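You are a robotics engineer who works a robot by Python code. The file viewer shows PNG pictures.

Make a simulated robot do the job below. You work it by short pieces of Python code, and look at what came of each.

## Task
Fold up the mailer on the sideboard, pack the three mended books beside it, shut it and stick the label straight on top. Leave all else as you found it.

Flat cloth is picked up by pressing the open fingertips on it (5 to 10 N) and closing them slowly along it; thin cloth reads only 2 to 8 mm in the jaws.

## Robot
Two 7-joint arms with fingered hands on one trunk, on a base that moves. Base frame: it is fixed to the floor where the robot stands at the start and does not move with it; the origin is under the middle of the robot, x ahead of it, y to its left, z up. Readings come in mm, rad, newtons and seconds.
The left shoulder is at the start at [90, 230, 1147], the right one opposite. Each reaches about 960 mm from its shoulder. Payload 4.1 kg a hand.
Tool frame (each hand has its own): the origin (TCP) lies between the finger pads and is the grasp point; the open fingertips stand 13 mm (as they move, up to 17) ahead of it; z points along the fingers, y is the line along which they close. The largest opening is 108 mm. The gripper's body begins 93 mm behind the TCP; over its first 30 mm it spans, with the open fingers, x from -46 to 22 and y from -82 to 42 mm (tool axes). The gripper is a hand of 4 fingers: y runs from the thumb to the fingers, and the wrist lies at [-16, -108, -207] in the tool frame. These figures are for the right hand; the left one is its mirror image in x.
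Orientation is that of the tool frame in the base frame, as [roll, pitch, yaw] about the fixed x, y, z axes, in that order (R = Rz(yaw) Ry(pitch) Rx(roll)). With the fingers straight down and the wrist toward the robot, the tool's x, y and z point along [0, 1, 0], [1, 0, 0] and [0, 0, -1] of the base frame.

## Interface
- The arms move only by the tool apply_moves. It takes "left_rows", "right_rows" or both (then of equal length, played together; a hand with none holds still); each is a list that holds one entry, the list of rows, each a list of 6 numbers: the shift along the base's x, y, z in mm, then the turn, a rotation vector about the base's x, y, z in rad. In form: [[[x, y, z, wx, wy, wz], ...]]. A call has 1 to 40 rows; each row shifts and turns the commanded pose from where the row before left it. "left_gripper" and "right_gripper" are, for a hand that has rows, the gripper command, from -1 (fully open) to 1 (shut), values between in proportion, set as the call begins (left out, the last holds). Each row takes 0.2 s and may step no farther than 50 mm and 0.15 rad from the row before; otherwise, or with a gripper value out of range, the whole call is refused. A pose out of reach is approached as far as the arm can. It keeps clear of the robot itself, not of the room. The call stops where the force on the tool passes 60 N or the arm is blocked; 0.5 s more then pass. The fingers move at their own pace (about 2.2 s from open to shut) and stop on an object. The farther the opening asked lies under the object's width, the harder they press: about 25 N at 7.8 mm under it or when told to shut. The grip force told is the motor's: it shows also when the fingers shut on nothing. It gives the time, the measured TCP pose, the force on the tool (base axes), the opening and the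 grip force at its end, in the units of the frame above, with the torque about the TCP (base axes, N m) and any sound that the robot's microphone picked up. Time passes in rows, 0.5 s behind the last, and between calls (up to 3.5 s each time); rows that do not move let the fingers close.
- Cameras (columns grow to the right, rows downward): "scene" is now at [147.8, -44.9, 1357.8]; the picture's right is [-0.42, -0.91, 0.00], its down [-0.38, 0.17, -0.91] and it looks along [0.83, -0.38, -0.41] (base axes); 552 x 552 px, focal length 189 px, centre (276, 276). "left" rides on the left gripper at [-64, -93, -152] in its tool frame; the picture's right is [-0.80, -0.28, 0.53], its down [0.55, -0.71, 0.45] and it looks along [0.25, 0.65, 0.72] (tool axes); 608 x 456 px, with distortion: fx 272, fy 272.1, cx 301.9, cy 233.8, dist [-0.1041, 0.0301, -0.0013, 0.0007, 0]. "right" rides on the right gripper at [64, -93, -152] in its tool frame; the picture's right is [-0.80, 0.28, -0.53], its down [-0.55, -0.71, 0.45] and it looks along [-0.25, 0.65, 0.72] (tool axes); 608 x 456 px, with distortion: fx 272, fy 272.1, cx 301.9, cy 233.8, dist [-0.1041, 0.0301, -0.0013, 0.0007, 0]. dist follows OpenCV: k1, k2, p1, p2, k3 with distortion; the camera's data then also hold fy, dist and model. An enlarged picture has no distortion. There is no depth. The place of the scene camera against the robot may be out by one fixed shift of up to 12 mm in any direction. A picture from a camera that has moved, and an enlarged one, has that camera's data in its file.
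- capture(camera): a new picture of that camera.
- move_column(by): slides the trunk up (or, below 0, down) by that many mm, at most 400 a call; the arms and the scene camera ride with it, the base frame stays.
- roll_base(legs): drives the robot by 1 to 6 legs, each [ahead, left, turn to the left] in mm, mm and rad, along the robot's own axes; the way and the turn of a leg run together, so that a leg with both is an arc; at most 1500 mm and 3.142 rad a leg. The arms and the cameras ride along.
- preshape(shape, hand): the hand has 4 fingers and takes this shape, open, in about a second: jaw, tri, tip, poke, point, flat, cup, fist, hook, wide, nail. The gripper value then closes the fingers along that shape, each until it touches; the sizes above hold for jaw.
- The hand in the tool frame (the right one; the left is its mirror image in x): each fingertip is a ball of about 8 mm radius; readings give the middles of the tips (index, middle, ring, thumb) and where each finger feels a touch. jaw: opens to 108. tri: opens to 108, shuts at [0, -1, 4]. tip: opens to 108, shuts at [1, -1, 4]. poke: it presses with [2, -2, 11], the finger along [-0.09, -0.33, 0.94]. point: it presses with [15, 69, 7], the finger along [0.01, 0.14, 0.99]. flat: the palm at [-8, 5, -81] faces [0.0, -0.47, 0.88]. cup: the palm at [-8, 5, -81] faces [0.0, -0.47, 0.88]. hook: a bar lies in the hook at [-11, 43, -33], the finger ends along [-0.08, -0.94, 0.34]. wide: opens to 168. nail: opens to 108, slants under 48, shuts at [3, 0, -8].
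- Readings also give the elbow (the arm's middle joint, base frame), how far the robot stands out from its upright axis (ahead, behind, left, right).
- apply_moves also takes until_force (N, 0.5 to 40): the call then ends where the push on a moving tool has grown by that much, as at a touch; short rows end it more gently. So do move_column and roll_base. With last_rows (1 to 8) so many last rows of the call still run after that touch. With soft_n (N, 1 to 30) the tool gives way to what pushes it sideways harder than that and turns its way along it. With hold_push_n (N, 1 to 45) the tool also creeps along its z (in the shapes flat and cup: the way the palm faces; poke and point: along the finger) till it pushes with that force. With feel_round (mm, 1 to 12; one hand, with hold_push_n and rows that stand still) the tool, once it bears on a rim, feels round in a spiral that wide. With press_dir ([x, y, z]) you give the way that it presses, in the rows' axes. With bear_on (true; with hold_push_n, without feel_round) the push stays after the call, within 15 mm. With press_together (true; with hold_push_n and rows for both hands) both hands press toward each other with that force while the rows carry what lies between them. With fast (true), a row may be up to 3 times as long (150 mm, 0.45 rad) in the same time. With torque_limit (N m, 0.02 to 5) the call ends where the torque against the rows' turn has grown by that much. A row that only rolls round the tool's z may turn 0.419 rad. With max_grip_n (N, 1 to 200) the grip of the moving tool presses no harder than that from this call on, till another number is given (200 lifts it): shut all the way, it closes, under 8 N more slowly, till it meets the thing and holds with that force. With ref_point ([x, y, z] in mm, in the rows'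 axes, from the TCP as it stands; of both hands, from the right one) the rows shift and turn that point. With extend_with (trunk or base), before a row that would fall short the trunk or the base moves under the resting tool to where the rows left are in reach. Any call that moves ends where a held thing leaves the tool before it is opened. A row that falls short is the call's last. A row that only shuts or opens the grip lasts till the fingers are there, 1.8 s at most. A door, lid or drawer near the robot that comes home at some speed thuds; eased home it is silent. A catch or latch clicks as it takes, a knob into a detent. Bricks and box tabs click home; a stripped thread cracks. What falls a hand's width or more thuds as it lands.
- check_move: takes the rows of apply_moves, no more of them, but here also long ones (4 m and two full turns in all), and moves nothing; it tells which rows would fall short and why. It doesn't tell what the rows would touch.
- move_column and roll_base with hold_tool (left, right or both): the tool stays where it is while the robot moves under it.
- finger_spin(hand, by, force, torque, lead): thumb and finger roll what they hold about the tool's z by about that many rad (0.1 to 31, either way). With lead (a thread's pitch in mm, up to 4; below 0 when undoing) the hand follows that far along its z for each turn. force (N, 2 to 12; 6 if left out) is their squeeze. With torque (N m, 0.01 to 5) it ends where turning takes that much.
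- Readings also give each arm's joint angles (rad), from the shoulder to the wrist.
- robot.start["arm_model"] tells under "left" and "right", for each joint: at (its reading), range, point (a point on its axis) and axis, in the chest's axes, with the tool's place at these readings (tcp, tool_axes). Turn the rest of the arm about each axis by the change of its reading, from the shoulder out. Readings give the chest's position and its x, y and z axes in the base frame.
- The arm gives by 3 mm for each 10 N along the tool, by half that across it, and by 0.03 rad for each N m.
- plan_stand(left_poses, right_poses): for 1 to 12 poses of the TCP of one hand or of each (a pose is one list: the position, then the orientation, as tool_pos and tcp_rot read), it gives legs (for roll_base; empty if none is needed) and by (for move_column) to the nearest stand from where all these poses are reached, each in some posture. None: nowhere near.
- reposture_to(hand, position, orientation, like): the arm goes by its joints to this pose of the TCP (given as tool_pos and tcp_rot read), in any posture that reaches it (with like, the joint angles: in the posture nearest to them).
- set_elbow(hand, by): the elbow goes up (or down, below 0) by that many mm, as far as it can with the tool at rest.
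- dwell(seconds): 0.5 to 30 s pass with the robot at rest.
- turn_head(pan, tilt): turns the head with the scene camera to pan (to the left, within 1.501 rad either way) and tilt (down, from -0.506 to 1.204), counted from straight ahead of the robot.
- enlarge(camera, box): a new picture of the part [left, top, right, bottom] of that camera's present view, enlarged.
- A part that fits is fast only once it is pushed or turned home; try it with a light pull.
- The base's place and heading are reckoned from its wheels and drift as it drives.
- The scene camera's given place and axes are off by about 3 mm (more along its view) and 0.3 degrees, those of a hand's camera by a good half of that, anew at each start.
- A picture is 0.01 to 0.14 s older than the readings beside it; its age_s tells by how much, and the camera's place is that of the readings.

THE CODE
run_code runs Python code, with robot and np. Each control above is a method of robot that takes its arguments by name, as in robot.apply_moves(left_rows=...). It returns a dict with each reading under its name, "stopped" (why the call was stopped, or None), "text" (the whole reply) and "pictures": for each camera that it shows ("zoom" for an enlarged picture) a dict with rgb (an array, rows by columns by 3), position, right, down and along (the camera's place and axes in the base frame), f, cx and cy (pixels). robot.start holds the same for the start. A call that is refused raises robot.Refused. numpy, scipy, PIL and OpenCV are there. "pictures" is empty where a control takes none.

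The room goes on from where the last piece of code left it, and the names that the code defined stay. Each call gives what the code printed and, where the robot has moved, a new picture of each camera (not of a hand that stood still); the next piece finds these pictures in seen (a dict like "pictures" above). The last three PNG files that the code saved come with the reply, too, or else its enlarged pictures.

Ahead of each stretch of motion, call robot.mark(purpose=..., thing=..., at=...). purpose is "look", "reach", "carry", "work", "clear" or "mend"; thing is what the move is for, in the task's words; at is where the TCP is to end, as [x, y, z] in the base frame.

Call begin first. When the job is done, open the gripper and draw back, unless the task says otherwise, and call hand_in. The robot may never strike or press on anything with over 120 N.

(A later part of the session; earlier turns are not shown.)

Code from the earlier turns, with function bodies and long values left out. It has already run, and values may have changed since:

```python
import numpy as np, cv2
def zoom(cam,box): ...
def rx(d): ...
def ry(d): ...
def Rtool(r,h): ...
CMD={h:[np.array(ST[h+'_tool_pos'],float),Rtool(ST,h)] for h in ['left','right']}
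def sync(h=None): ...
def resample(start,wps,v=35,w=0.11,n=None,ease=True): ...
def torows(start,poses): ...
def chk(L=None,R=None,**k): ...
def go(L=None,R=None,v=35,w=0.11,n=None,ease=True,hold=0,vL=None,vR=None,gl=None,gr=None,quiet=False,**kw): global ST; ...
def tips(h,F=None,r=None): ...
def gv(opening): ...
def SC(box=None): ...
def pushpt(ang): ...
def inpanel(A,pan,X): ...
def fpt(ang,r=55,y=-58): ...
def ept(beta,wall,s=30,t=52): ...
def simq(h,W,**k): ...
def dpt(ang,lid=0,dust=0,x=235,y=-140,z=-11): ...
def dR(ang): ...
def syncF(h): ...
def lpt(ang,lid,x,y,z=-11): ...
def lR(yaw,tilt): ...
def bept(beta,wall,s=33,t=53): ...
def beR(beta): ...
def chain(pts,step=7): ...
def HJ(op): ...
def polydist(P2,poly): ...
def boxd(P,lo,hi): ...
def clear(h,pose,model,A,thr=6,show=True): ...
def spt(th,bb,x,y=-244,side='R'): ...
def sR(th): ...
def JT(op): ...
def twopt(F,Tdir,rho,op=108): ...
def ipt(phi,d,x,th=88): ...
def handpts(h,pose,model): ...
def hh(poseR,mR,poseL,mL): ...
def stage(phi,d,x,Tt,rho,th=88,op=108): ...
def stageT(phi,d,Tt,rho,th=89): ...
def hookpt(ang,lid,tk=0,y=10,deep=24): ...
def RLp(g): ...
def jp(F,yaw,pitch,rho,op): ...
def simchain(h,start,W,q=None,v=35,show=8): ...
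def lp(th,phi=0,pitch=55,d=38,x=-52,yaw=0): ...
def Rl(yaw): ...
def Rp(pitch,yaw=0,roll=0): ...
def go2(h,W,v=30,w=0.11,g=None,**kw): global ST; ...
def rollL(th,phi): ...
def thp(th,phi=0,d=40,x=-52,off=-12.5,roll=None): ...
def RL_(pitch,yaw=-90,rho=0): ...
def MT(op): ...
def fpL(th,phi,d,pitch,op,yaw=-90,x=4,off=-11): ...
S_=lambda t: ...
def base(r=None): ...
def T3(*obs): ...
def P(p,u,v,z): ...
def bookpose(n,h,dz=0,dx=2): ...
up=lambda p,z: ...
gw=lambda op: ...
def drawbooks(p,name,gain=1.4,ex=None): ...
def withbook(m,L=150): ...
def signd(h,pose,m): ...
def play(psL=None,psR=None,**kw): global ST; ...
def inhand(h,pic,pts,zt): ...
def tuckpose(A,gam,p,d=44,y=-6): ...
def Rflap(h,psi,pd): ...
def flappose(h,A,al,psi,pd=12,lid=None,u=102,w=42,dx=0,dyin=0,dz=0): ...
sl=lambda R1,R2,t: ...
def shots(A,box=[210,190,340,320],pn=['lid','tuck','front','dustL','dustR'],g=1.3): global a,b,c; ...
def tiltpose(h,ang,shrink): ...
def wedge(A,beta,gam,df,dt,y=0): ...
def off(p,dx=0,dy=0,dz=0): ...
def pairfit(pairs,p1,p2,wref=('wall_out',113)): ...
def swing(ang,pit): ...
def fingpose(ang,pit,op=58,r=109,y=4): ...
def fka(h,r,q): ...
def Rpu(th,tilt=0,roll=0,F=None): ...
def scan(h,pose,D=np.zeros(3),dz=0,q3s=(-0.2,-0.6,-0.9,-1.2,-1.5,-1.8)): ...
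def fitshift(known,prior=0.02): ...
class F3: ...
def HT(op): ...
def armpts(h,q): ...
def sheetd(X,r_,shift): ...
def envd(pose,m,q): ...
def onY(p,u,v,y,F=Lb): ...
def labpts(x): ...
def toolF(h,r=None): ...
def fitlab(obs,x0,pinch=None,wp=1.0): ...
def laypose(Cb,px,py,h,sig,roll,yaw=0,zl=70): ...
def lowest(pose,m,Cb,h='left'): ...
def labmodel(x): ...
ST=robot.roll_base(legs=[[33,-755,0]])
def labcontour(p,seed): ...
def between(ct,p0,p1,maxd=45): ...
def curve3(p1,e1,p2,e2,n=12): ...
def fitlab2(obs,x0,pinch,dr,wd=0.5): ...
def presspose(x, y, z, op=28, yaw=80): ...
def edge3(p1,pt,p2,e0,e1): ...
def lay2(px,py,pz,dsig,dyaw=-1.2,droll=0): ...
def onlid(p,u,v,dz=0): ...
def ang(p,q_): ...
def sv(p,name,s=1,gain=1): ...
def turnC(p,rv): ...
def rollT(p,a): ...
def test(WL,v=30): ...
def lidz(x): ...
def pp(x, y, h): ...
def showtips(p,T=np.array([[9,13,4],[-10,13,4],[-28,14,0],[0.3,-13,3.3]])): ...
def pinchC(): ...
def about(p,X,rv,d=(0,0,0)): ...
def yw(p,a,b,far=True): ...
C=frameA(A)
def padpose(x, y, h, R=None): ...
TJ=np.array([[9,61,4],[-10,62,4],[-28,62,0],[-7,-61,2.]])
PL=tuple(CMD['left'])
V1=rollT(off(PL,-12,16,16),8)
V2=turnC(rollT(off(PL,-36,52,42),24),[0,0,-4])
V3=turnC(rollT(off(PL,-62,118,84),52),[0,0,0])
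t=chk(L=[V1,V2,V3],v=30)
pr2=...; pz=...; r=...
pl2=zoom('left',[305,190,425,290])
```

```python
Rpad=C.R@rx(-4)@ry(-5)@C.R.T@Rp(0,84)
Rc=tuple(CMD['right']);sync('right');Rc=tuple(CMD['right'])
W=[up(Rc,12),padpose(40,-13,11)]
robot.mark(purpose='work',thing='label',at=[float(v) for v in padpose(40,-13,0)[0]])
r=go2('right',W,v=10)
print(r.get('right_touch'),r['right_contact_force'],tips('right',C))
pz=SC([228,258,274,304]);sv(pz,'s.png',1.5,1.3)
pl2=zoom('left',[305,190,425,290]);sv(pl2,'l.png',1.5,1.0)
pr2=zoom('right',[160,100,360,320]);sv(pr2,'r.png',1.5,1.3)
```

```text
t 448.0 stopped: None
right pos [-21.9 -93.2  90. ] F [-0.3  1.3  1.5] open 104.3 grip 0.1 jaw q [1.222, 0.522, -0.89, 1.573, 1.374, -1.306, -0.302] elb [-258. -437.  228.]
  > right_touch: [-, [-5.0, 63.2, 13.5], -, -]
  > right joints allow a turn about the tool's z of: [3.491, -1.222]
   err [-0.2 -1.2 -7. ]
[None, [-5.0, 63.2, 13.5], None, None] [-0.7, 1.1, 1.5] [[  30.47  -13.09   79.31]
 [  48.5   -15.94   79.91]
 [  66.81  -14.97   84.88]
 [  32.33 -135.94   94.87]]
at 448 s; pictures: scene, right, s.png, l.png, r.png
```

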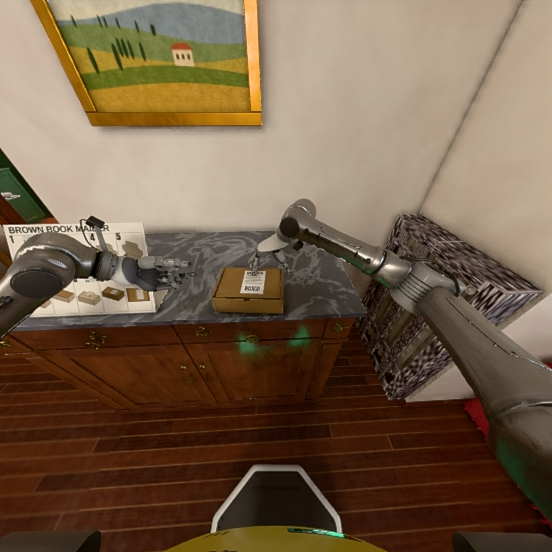

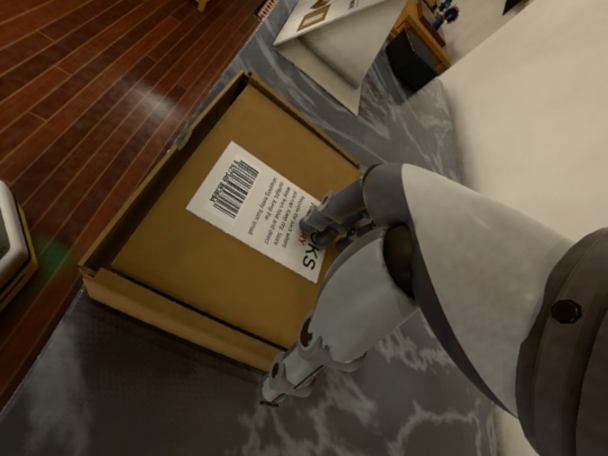

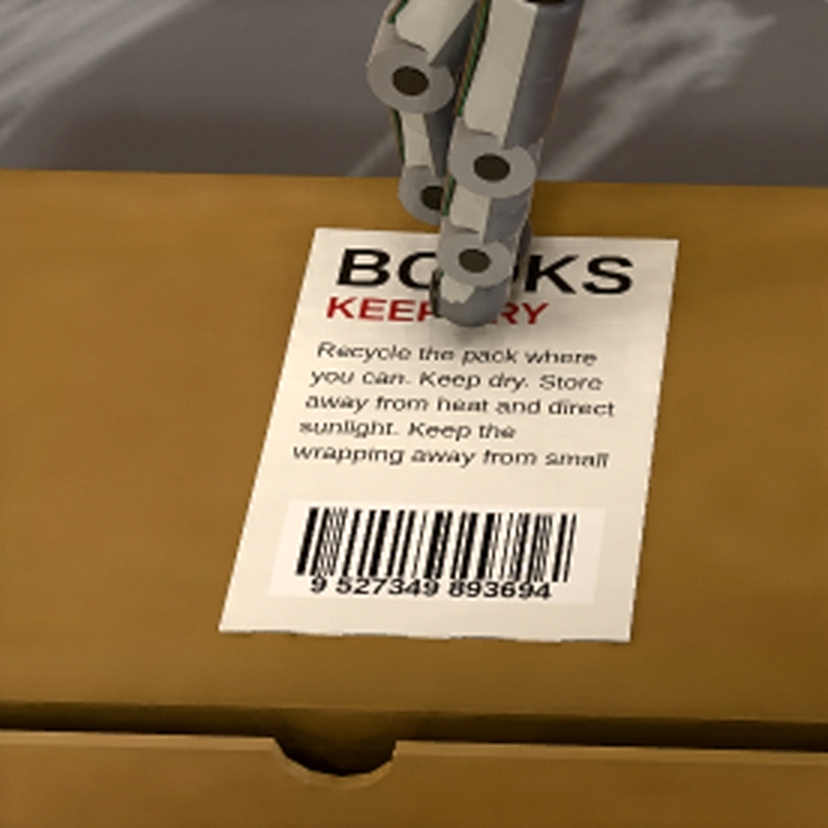

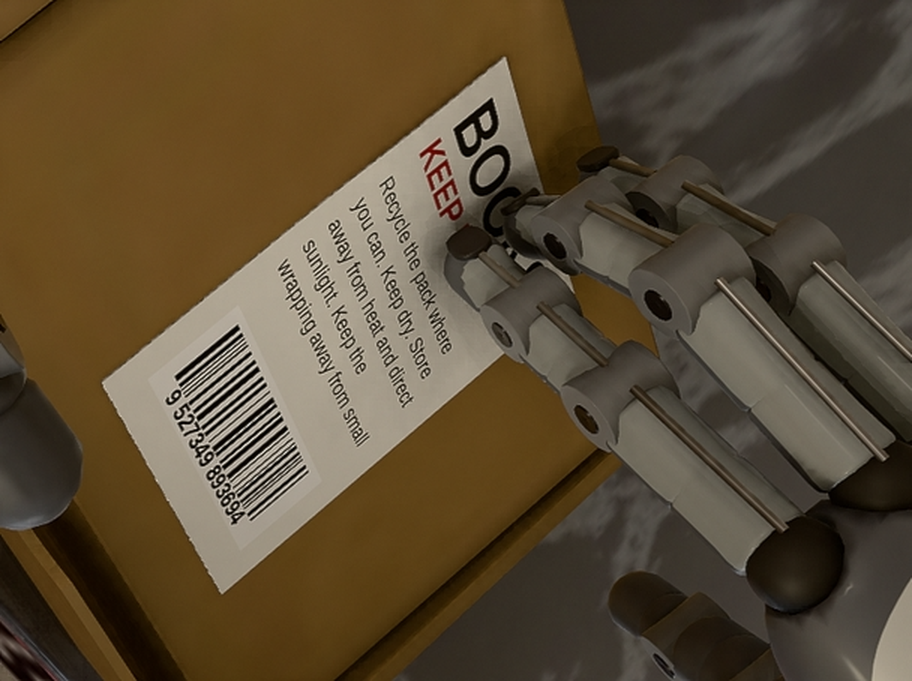

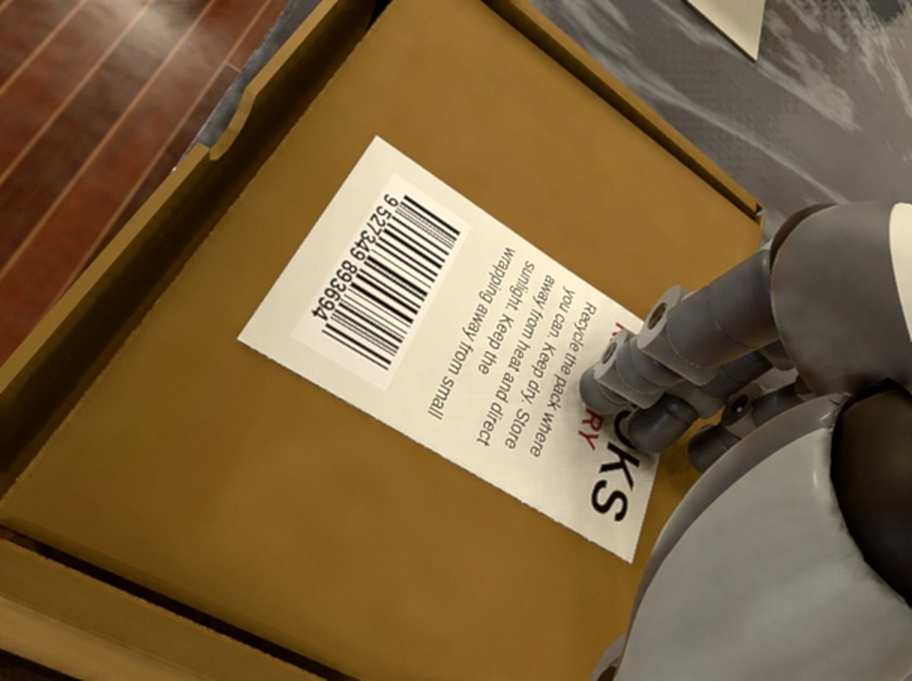

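```python
def report(p,fl,fr,nr,nl_):
    Q=np.array([onlid(p,*u) for u in (fl,fr,nr,nl_)])
    a=[np.degrees(np.arctan2(Q[1,0]-Q[0,0],Q[0,1]-Q[1,1])),np.degrees(np.arctan2(Q[2,0]-Q[3,0],Q[3,1]-Q[2,1])),np.degrees(np.arctan2(*(Q[0]-Q[3])[1::-1])),np.degrees(np.arctan2(*(Q[1]-Q[2])[1::-1]))]
    print(Q[:,:2].round(1).tolist(),'centre',Q.mean(0)[:2].round(1),'yaw',np.round(a,1))
report(pz,(316,228),(679,240),(630,641),(219,630))
yw(pz,(10,169),(820,185))
yw(pl2,(102,386),(505,56),False);yw(pr2,(237,339),(633,562),False)
print(C.l(CMD['right'][0]),C.l(ST['right_tool_pos']))
```

```text
[[60.3, 24.2], [58.6, -52.7], [-55.2, -51.4], [-54.6, 25.3]] centre [  2.3 -13.7] yaw [-1.2 -0.4 -0.6 -0.7]
[77.8 92.9 71.6] [ 77.5 -81.7  71.6] -0.1
[-51.6  23.3  67.2] [63.6 22.9 71.1] -0.2
[-56.6 -51.4  67. ] [ 58.6 -52.   71. ] -0.3
[ 32.75 -73.73  96.97] [ 32.62 -74.92  90.  ]
at 448 s; pictures: none, as the robot has not moved
```

```python
sync('right')
r=go(R=[tuple(CMD['right'])],n=3,ease=False,hold_push_n=10,press_dir=[0,0,-1])
print(r.get('right_touch'),r['right_contact_force'],tips('right',C)[:2],r.get('sound'))
pz=SC([228,258,274,304]);sv(pz,'s.png',1.5,1.3)
pl2=zoom('left',[305,190,425,290]);sv(pl2,'l.png',1.5,1.0)
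```

```text
t 449.1 stopped: None
right pos [-21.5 -93.6  87.1] F [-0.8 -2.6 10.2] open 103.0 grip 0.1 jaw q [1.211, 0.524, -0.887, 1.576, 1.368, -1.293, -0.305] elb [-257. -436.  222.]
  > right_touch: [-, [-4.9, 61.1, 12.5], -, -]
  > right joints allow a turn about the tool's z of: [3.491, -1.222]
   err right [ 0.41 -0.35 -2.9 ] 0.7
[None, [-4.9, 61.1, 12.5], None, None] [0.0, -2.7, 10.2] [[ 31.01 -13.3   77.11]
 [ 49.28 -18.51  79.12]] None
at 449 s; pictures: scene, s.png, l.png
```

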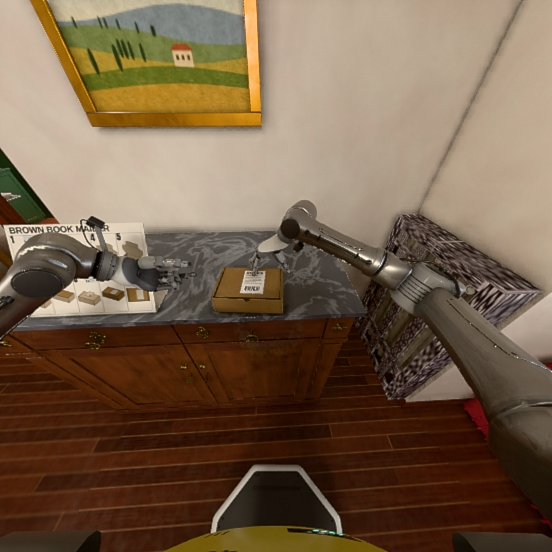

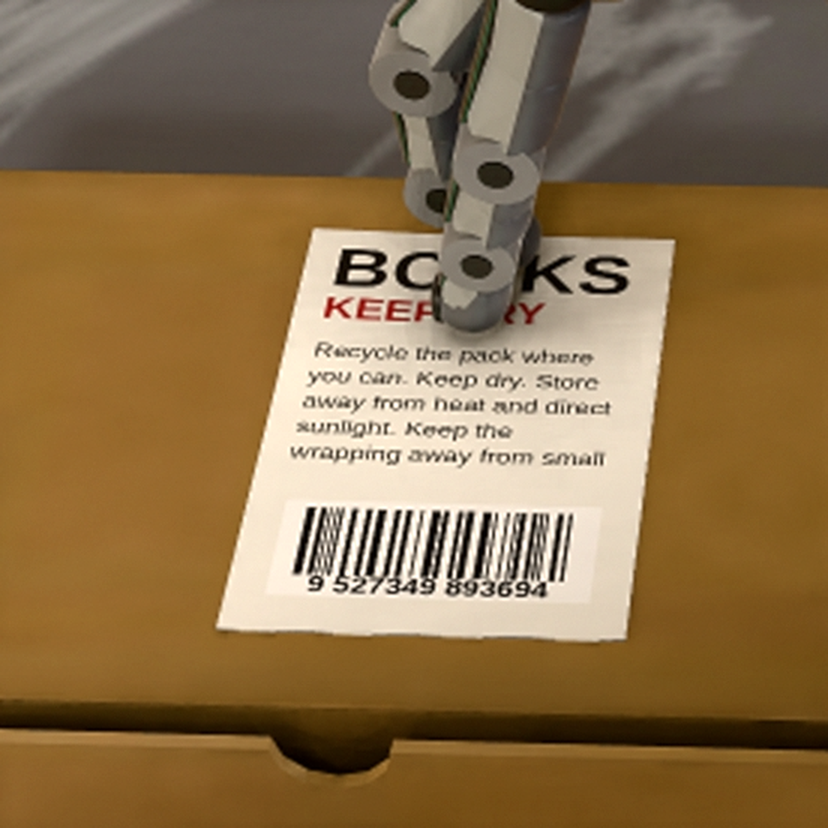

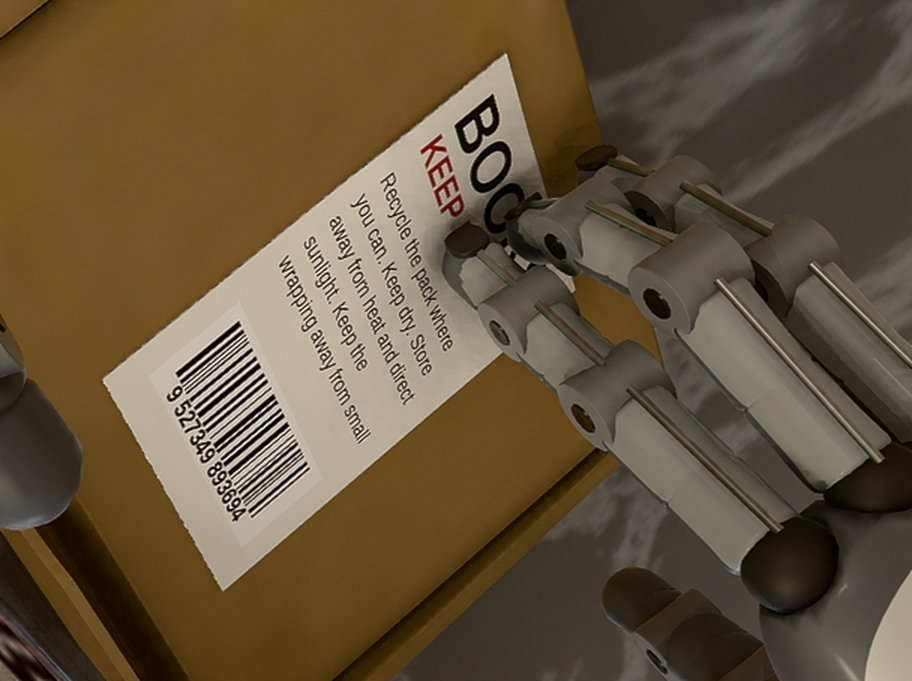

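```python
Rpad=C.R@rx(-6)@ry(-7)@C.R.T@Rp(0,84)
def pat(x,y,h=-3.0):
    global ST
    x-=2;y+=2
    a=tuple(CMD['right']);b=padpose(x,y,9)
    top=up(a,10)
    ps=[top,((top[0]+b[0])/2+[0,0,2],sl(a[1],b[1],0.5)),b,padpose(x,y,3),padpose(x,y,h)]
    robot.mark(purpose='work',thing='label',at=[float(v) for v in ps[-1][0]])
    r=robot.apply_moves(right_rows=[torows(CMD['right'],ps)]);ST=r
    if r['stopped']: sync('right');print('STOP',r['stopped'])
    else: CMD['right']=list(ps[-1])
    T=[None if t is None else C.l(Rtool(r,'right')@np.array(t)+r['right_tool_pos']).round().tolist() for t in (r.get('right_touch') or [])]
    print((x+2,y-2),'F',r['right_contact_force'],T)
    return r
r=pat(40,-39)
if not r['stopped'] and r['right_contact_force'][2]>5: r=pat(2.3,-39)
pz=SC([228,258,274,304]);sv(pz,'s.png',1.5,1.3)
```

```text
(40, -39) F [0.5, -0.5, 13.4] [[30.0, -35.0, 71.0], [43.0, -37.0, 71.0], None, None]
(2.3, -39) F [-1.1, -0.6, 11.9] [[-11.0, -35.0, 70.0], [2.0, -35.0, 70.0], None, None]
at 452 s; pictures: scene, right, s.png
```

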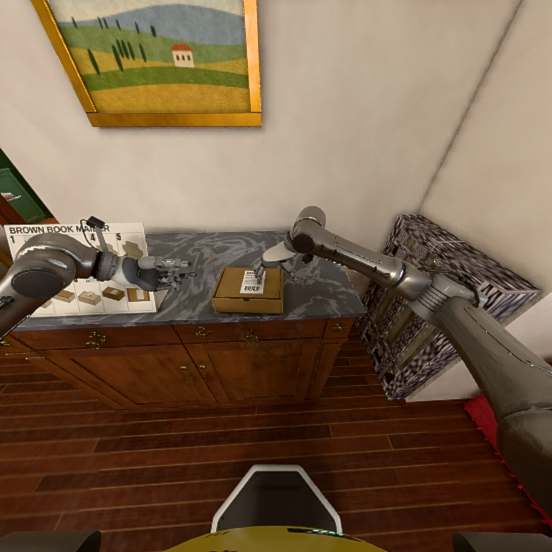

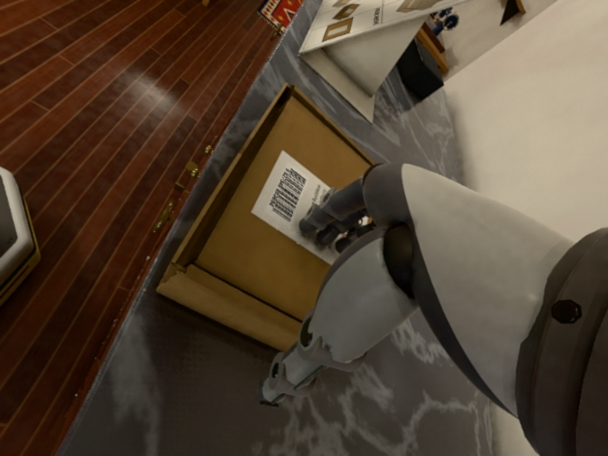

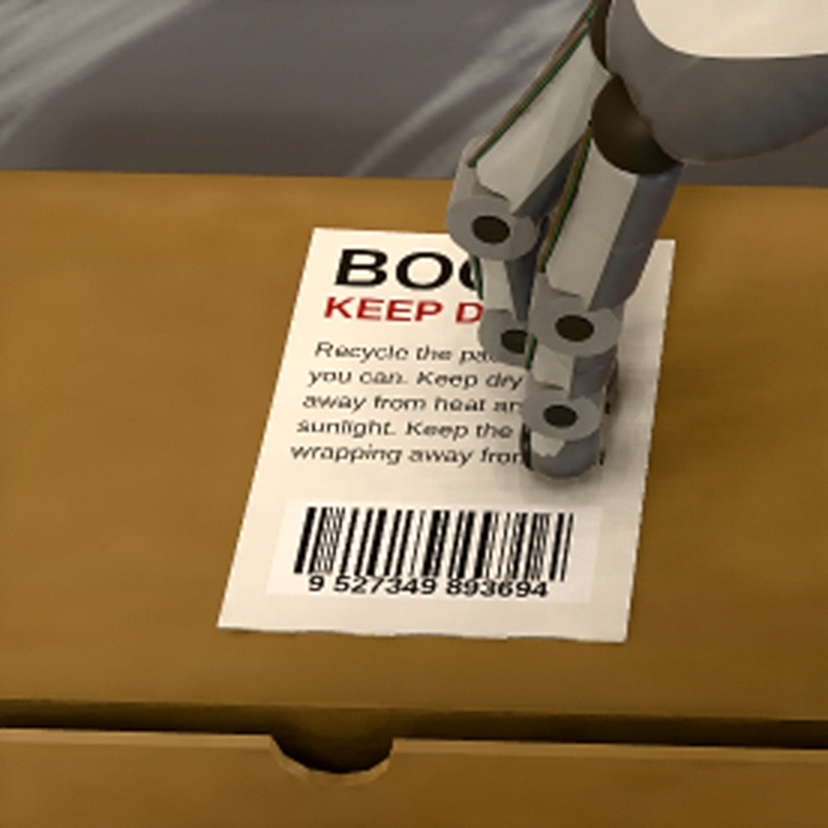

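```python
for x,y in [(2.3,-13.5),(2.3,12),(-35.7,12.5),(-35.7,-13),(-35.7,-39)]:
    r=pat(x+5,y-3)
    if r['stopped'] or r['right_contact_force'][2]<5: break
pz=SC([228,258,274,304]);sv(pz,'s.png',1.5,1.3)
```

```text
(7.3, -16.5) F [-0.6, -1.3, 11.9] [[-4.0, -12.0, 70.0], [9.0, -12.0, 70.0], None, None]
(7.3, 9) F [-1.4, -2.7, 11.3] [[-5.0, 15.0, 69.0], [10.0, 13.0, 69.0], None, None]
(-30.700000000000003, 9.5) F [0.5, -0.8, 12.8] [[-45.0, 15.0, 67.0], [-28.0, 12.0, 69.0], None, None]
(-30.700000000000003, -16) F [-0.1, -0.9, 14.1] [[-43.0, -13.0, 69.0], [-27.0, -14.0, 68.0], None, None]
(-30.700000000000003, -42) F [-0.7, -2.2, 12.5] [[-43.0, -38.0, 68.0], [-30.0, -41.0, 69.0], None, None]
at 459 s; pictures: scene, right, s.png
```

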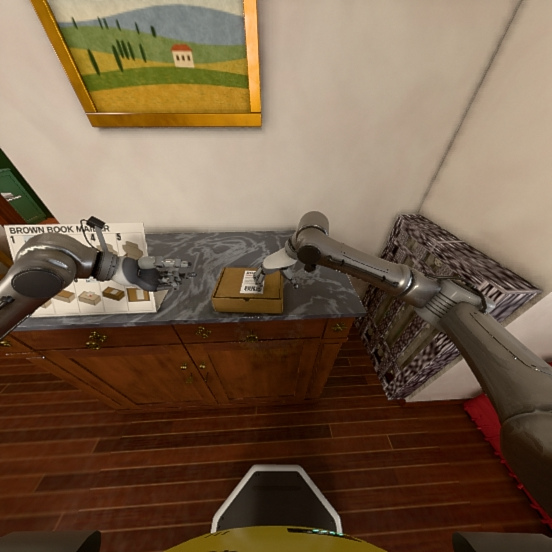

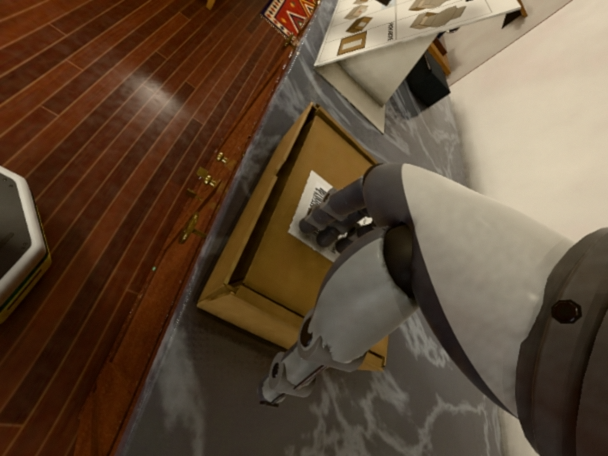

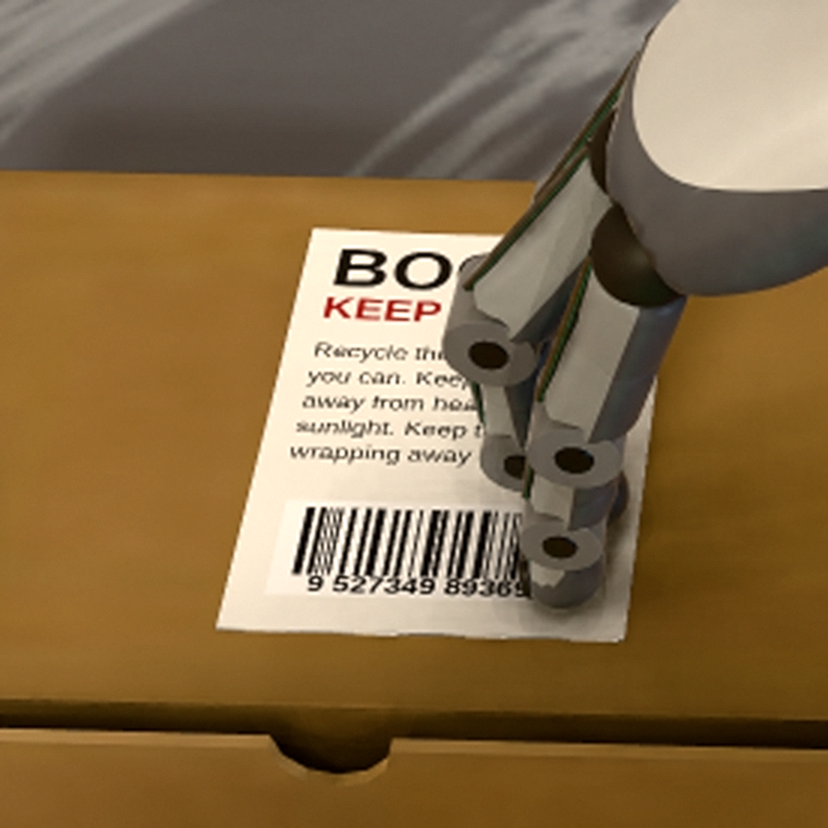

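```python
Rpad=C.R@rx(-6)@ry(-14)@C.R.T@Rp(0,84)
a=tuple(CMD['right'])
b=padpose(50,11,13);e=padpose(50,11,-1)
ps=resample(a,[up(a,11),b],n=5)+[padpose(50,11,5),e]
robot.mark(purpose='work',thing='label',at=[float(v) for v in e[0]])
print(showtips(e,TJ))
r=play(psR=ps)
print(r['right_contact_force'],[None if t is None else C.l(Rtool(r,'right')@np.array(t)+r['right_tool_pos']).round().tolist() for t in (r.get('right_touch') or [])])
pzA=SC([228,258,274,304]);sv(pzA,'s.png',1.5,1.3)
```

```text
[[  40.8   11.3   -3. ]
 [  59.2   10.7    1. ]
 [  75.6    9.7    8.8]
 [  43.4 -110.8   12.4]]
t 461.0 stopped: None
right pos [-14.6 -66.1  87.9] F [-1.9 -2.  10.2] open 103.2 grip 0.1 jaw q [1.21, 0.485, -0.934, 1.625, 1.192, -1.239, -0.274] elb [-258. -424.  217.]
  > right_touch: [[11.7, 68.0, 9.2], -, -, -]
  > right joints allow a turn about the tool's z of: [2.269, -1.571]
[-1.2, -2.5, 10.2] [[37.0, 20.0, 70.0], None, None, None]
at 461 s; pictures: scene, right, s.png
```

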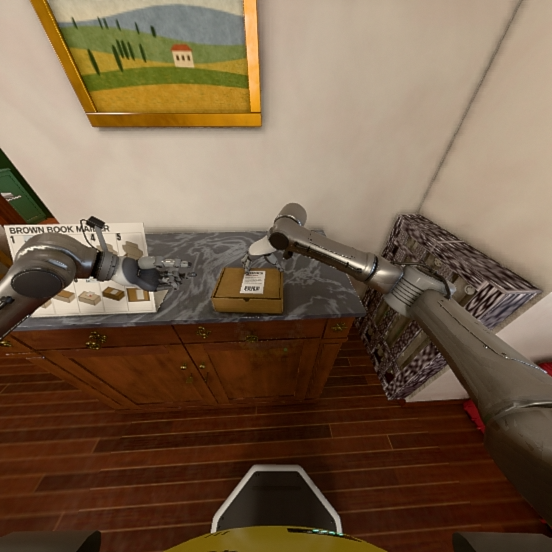

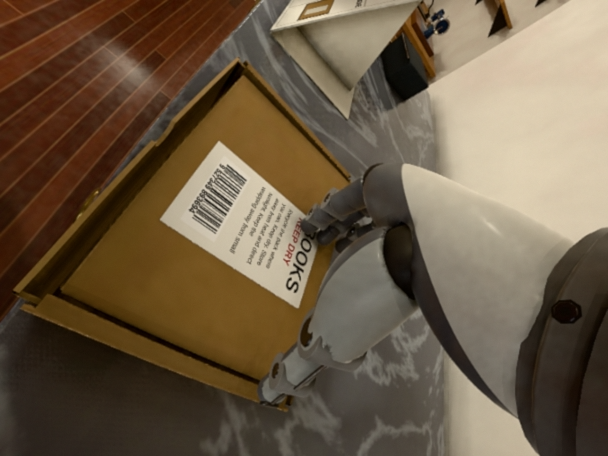

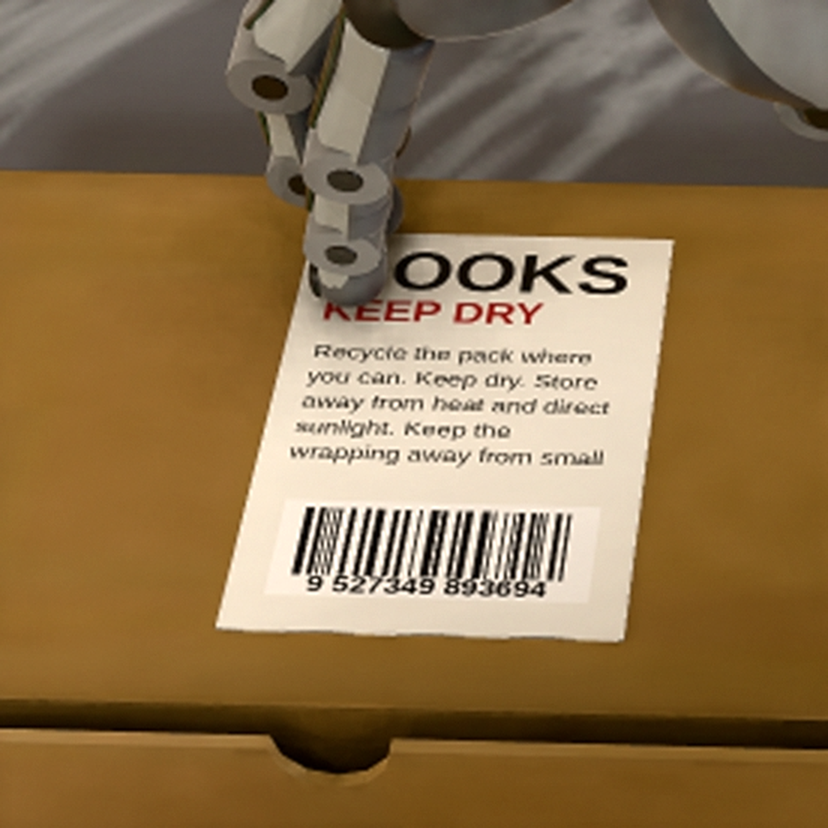

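```python
Rpad=C.R@rx(4)@ry(-13)@C.R.T@Rp(0,84)
a=tuple(CMD['right'])
b=padpose(42,-20,13);e=padpose(42,-20,4.5)
print(showtips(e,TJ),lowest(e,HJ(108),C,'right'))
mid=(padpose(46,-8,14,a[1])[0],a[1])
ps=resample(a,[up(a,11),mid,b],n=5)+[e]
print([lowest(p,HJ(108),C,'right')['thumb'] for p in ps])
robot.mark(purpose='work',thing='label',at=[float(v) for v in off(e,6,0,-2)[0]])
r=play(psR=ps)
pzA=SC([228,258,274,304]);i0=tips('right',C)[0]
c0=tuple(CMD['right'])
ps=[c0]*3+[off(c0,1.5*k,0,0.05*k) for k in range(1,5)]
r=play(psR=ps,hold_push_n=2.5,press_dir=[0,0,-1]);sync('right')
print(r['right_contact_force'],r.get('right_touch'),i0,tips('right',C)[0])
pzB=SC([228,258,274,304]);sv(pzA,'s.png',1.5,1.3);sv(pzB,'s1.png',1.5,1.3)
```

```text
[[  32.7  -19.4    2.7]
 [  51.3  -20.6    6.3]
 [  67.8  -23.1   13.5]
 [  35.4 -142.2   -3.3]] {'index': 1, 'middle': 5, 'ring': 13, 'thumb': 14, 'palm': 87, 'side': 101, 'cam': 143, 'camb': 129}
[19, 24, 19, 16, 16, 14]
t 462.7 stopped: None
right pos [-21.7 -99.3  78.3] F [0.  0.4 0.3] open 103.2 grip 0.1 jaw q [1.079, 0.579, -0.838, 1.723, 1.25, -1.138, -0.33] elb [-280. -471.  187.]
  > right_touch: [[10.1, 60.6, 10.0], -, -, -]
  > right joints allow a turn about the tool's z of: [2.094, -2.793]
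t 464.5 stopped: None
right pos [-16.2 -97.2  79.7] F [-1.4  1.6  5.5] open 103.0 grip 0.2 jaw q [1.082, 0.576, -0.833, 1.698, 1.265, -1.129, -0.353] elb [-282. -471.  185.]
  > right_touch: [[13.0, 58.8, 12.2], -, -, -]
  > right joints allow a turn about the tool's z of: [2.443, -2.793]
[-1.8, 1.1, 5.5] [[13.0, 58.8, 12.2], None, None, None] [ 31.26 -20.31  78.06] [ 36.02 -24.25  77.76]
at 465 s; pictures: scene, right, s.png, s1.png
```

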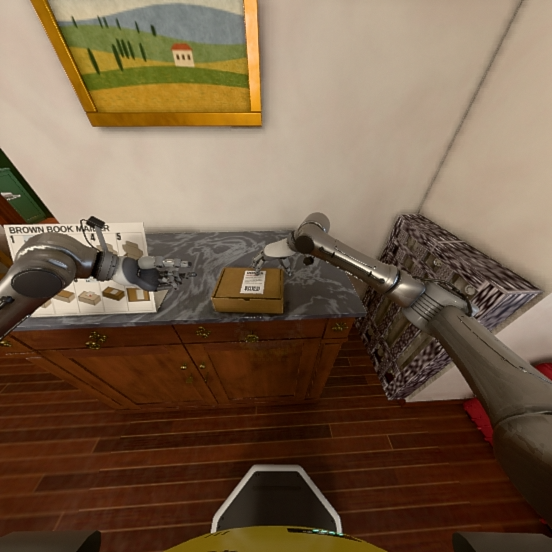

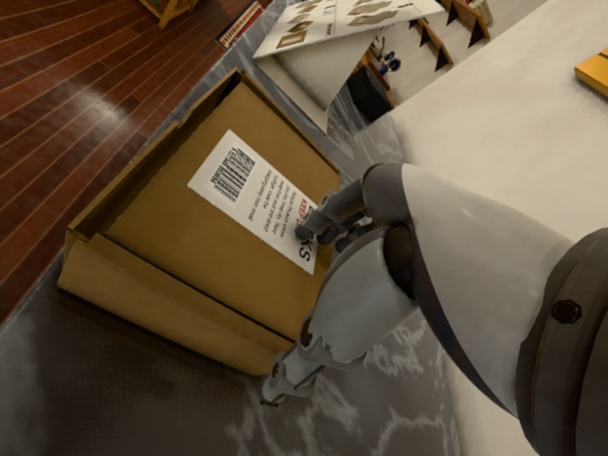

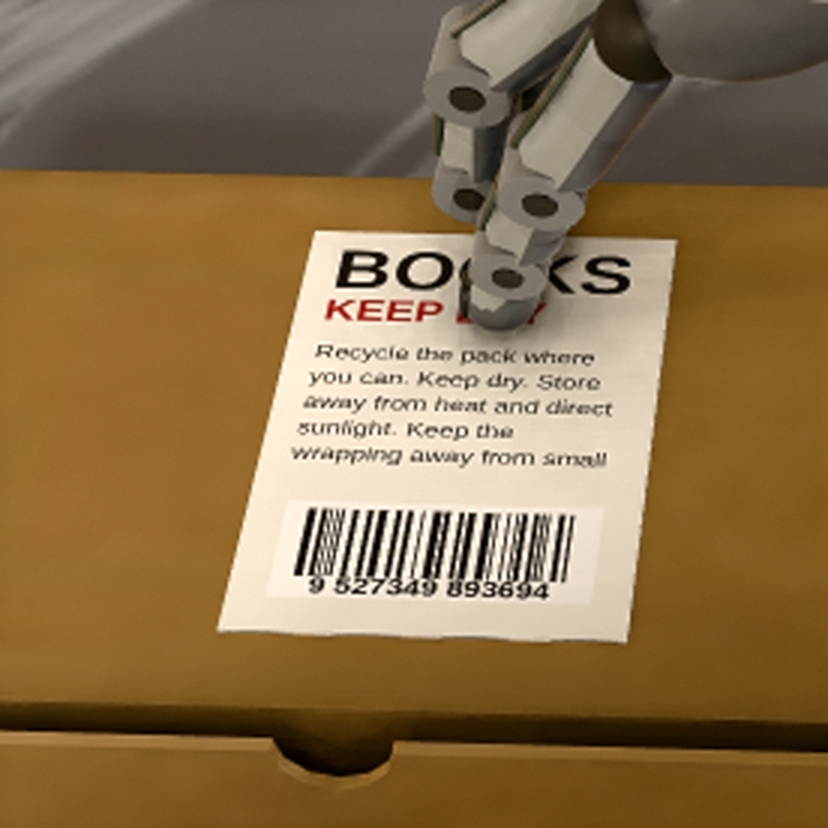

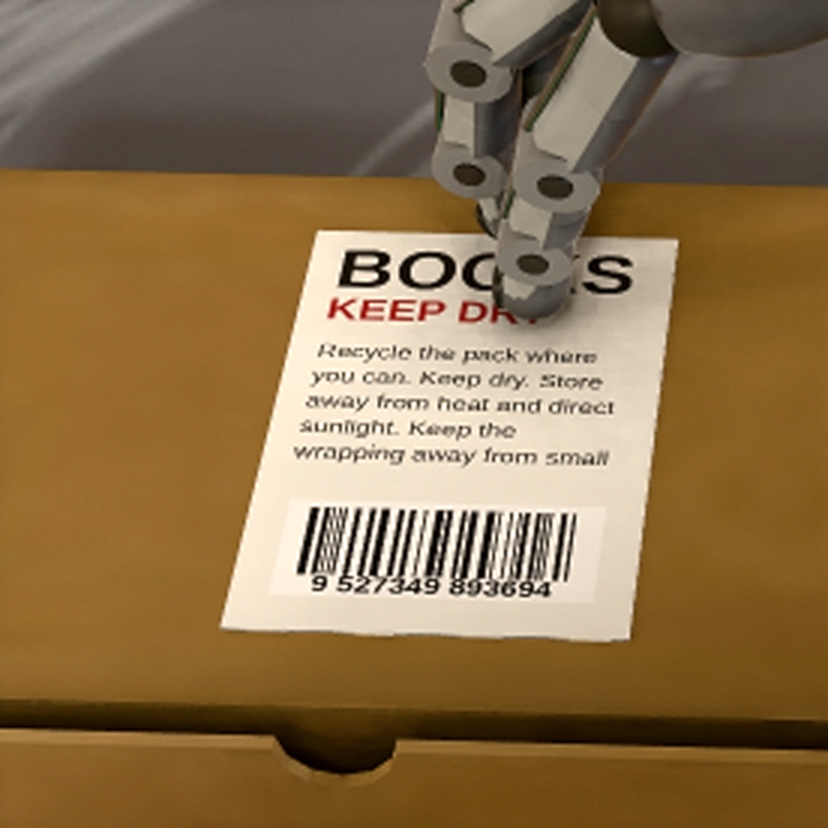

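```python
a=tuple(CMD['right'])
Rend=(C.w([-95,-200,235]),Rp(15,60))
W=[up(a,25),(C.w([0,-115,160]),sl(a[1],Rend[1],0.35)),Rend]
Lend=off(tuple(CMD['left']),5,25,25)
t=chk(L=[Lend],R=W,v=30)
print(hh(Rend,HJ(108),Lend,HT(108)))
X,r_=handpts('left',Lend,HT(108));print(sheetd(X,r_,0),lowest(Lend,HT(108),C))
if 'every row' in t:
    robot.mark(purpose='clear',thing='mailer',at=[float(v) for v in Rend[0]])
    r=go(L=[Lend],R=W,v=30,gl=-1,gr=-1)
    pz=SC([205,245,295,335]);sv(pz,'s.png',1.5,1.2)
```

```text
10 rows; every row is in reach
left fingertips at the last pose, as now bent (base frame): [[533.0, -136.0, 1224.0], [487.0, -102.0, 1254.0], [468.0, -103.0, 1251.0], [514.0, -151.0, 1274.0]]
right fingertips at the last pose, as now bent (base frame): [[639.0, -427.0, 1256.0], [659.0, -424.0, 1259.0], [677.0, -428.0, 1262.0], [627.0, -539.0, 1230.0]]
277.0
122.56435544292631 {'index': 107, 'middle': 149, 'ring': 149, 'thumb': 214, 'palm': 189, 'side': 189, 'cam': 334, 'camb': 323}
t 467.7 stopped: None
left pos [-153.7  143.1  234.6] F [ 0.3  0.1 -0.8] open 104.1 grip 0.2 tip q [0.33, 1.19, 0.089, 2.292, 1.705, -1.218, 2.464] elb [-516.  482.  184.]
right pos [-152.7 -214.8  233. ] F [-0.5 -0.  -0.5] open 104.8 grip 0.2 jaw q [0.932, 0.983, -0.459, 2.325, 1.351, -1.244, 0.377] elb [-362. -613.  226.]
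  > left joints allow a turn about the tool's z of: [1.571, -1.571]
  > right joints allow a turn about the tool's z of: [2.269, -3.491]
   err left [-2.43 -1.83  0.2 ] 0.2
   err right [ 1.64 -1.61 -2.  ] 0.9
at 468 s; pictures: scene, right, left, s.png
```

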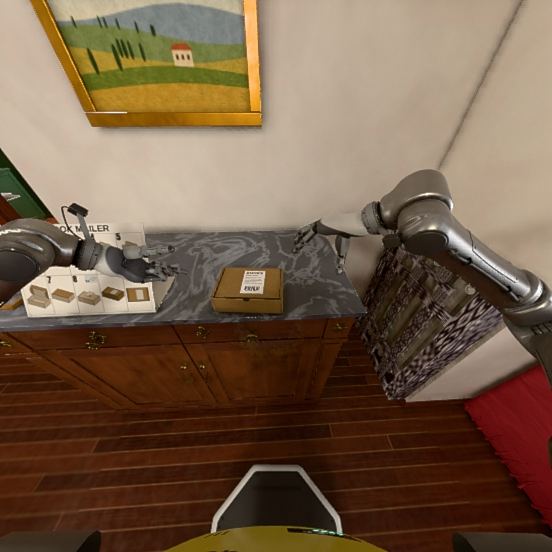

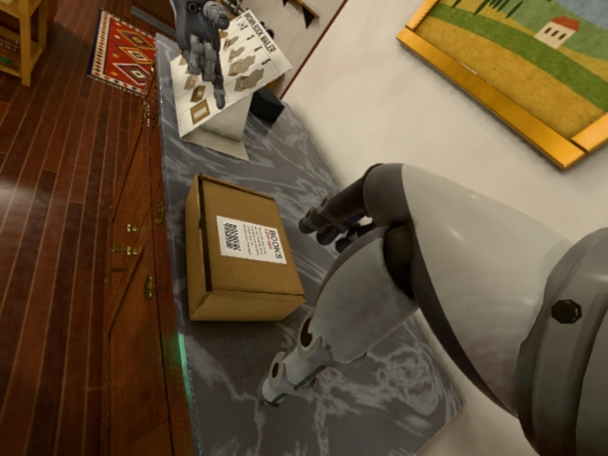

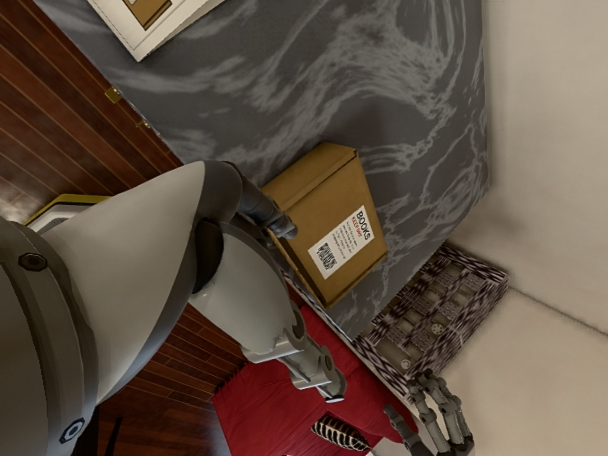

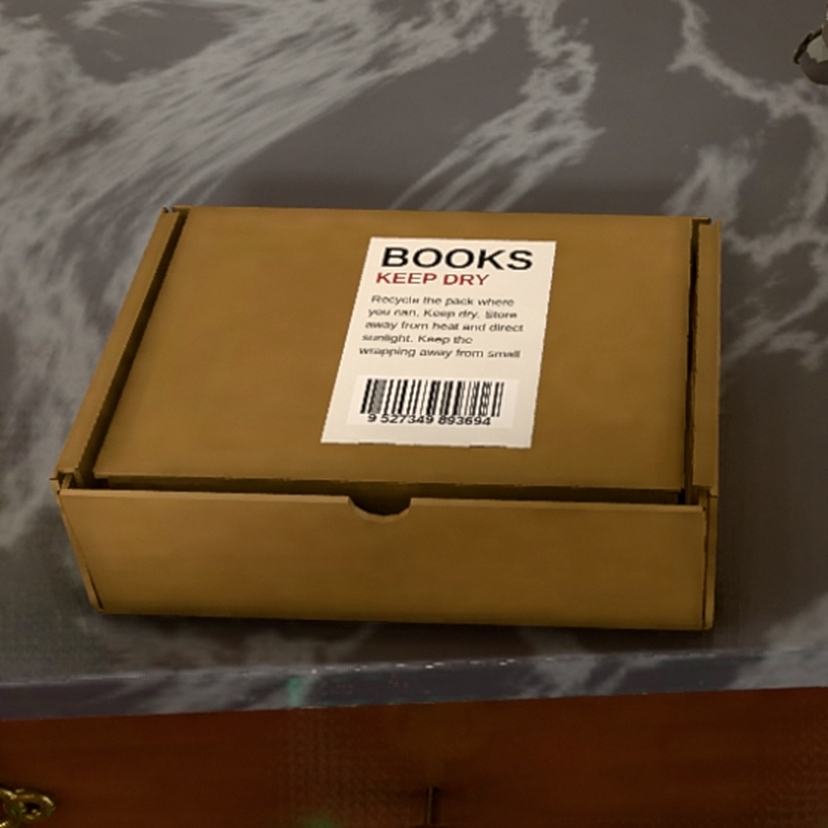

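```python
report(pz,(370,237),(557,241),(532,449),(320,443));yw(pz,(190,208),(690,217));yw(pz,(95,476),(683,489))
sv(zoom('right',[165,165,335,335]),'r.png',1.5,1.3)
sv(zoom('right',[150,0,330,170]),'s1.png',1.5,1.2)
sv(zoom('left',[250,130,410,310]),'l.png',1.5,1.3)
```

```text
[[59.7, 24.5], [59.3, -52.9], [-56.3, -51.8], [-55.5, 25.6]] centre [  1.8 -13.6] yaw [-0.3 -0.6 -0.5 -0.5]
[ 76.2 103.2  71.6] [  76.2 -107.5   71.6] -0.0
[-73.6 103.4  66.4] [ -73.9 -106.9   66.4] -0.1
at 468 s; pictures: r.png, s1.png, l.png
```

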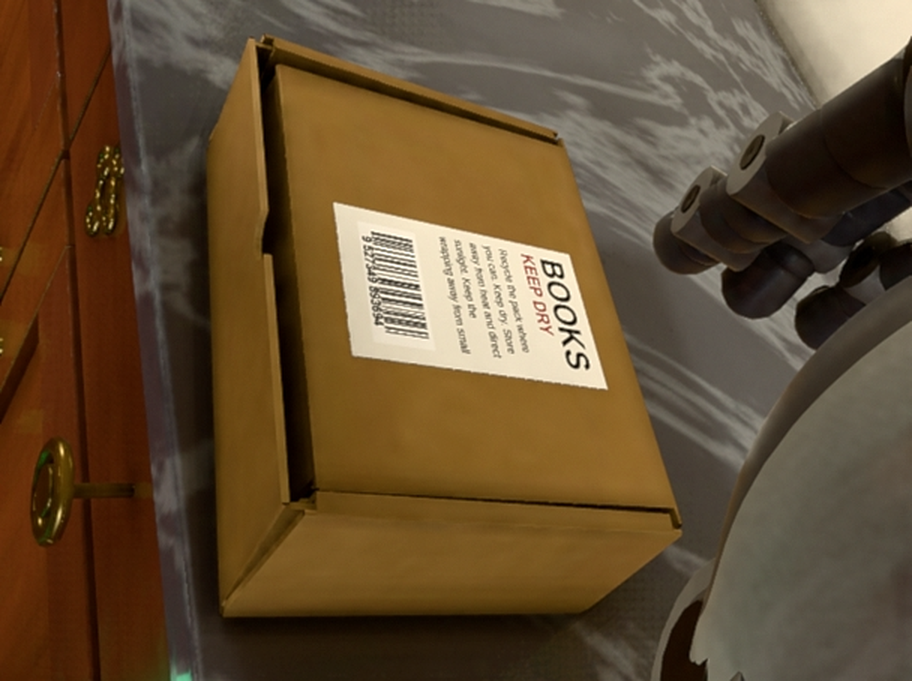

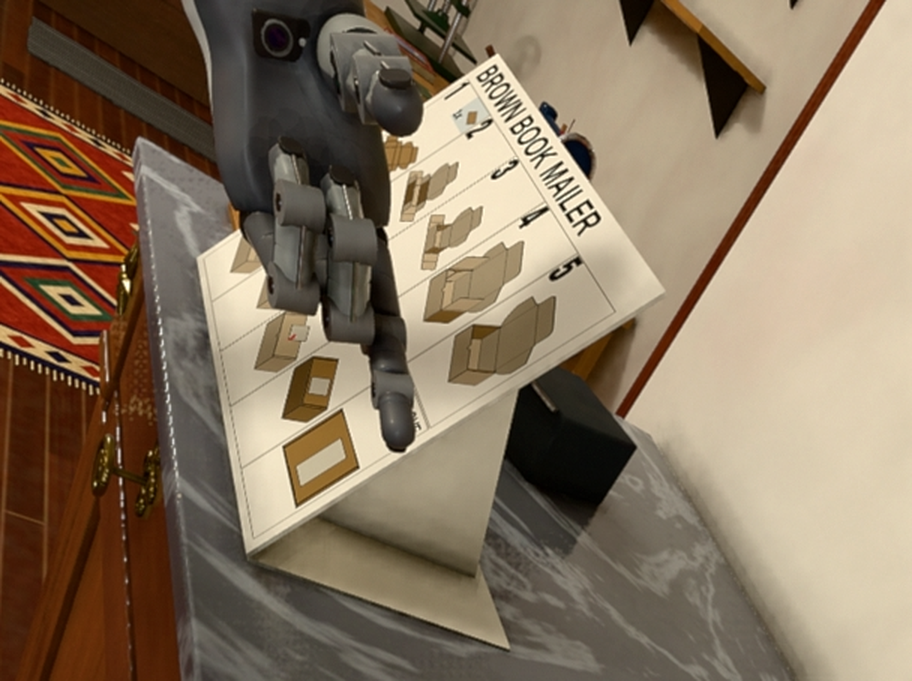

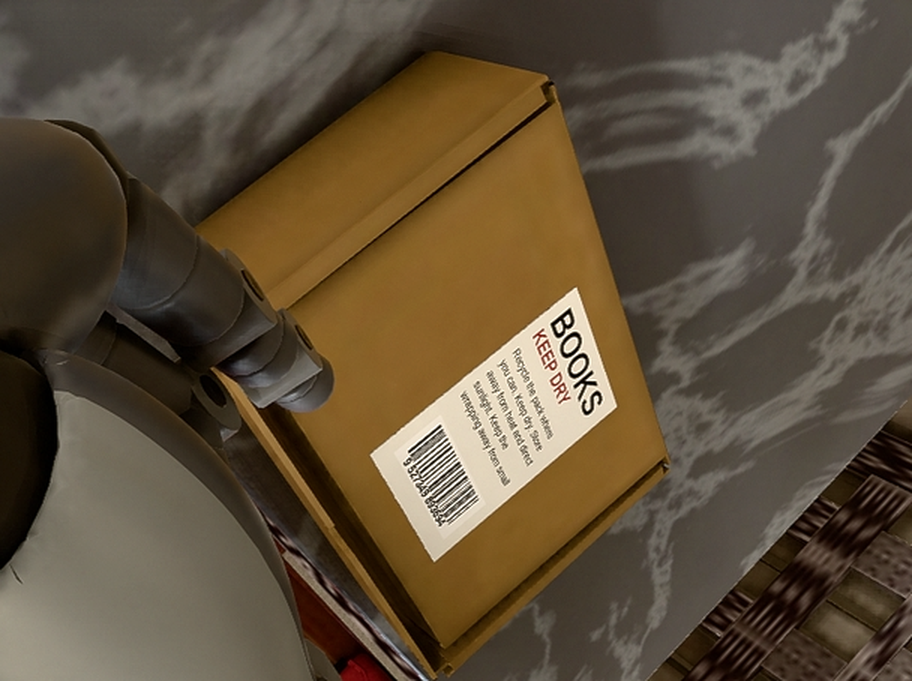

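Request:
hand_in()

```text
Handed in.
```

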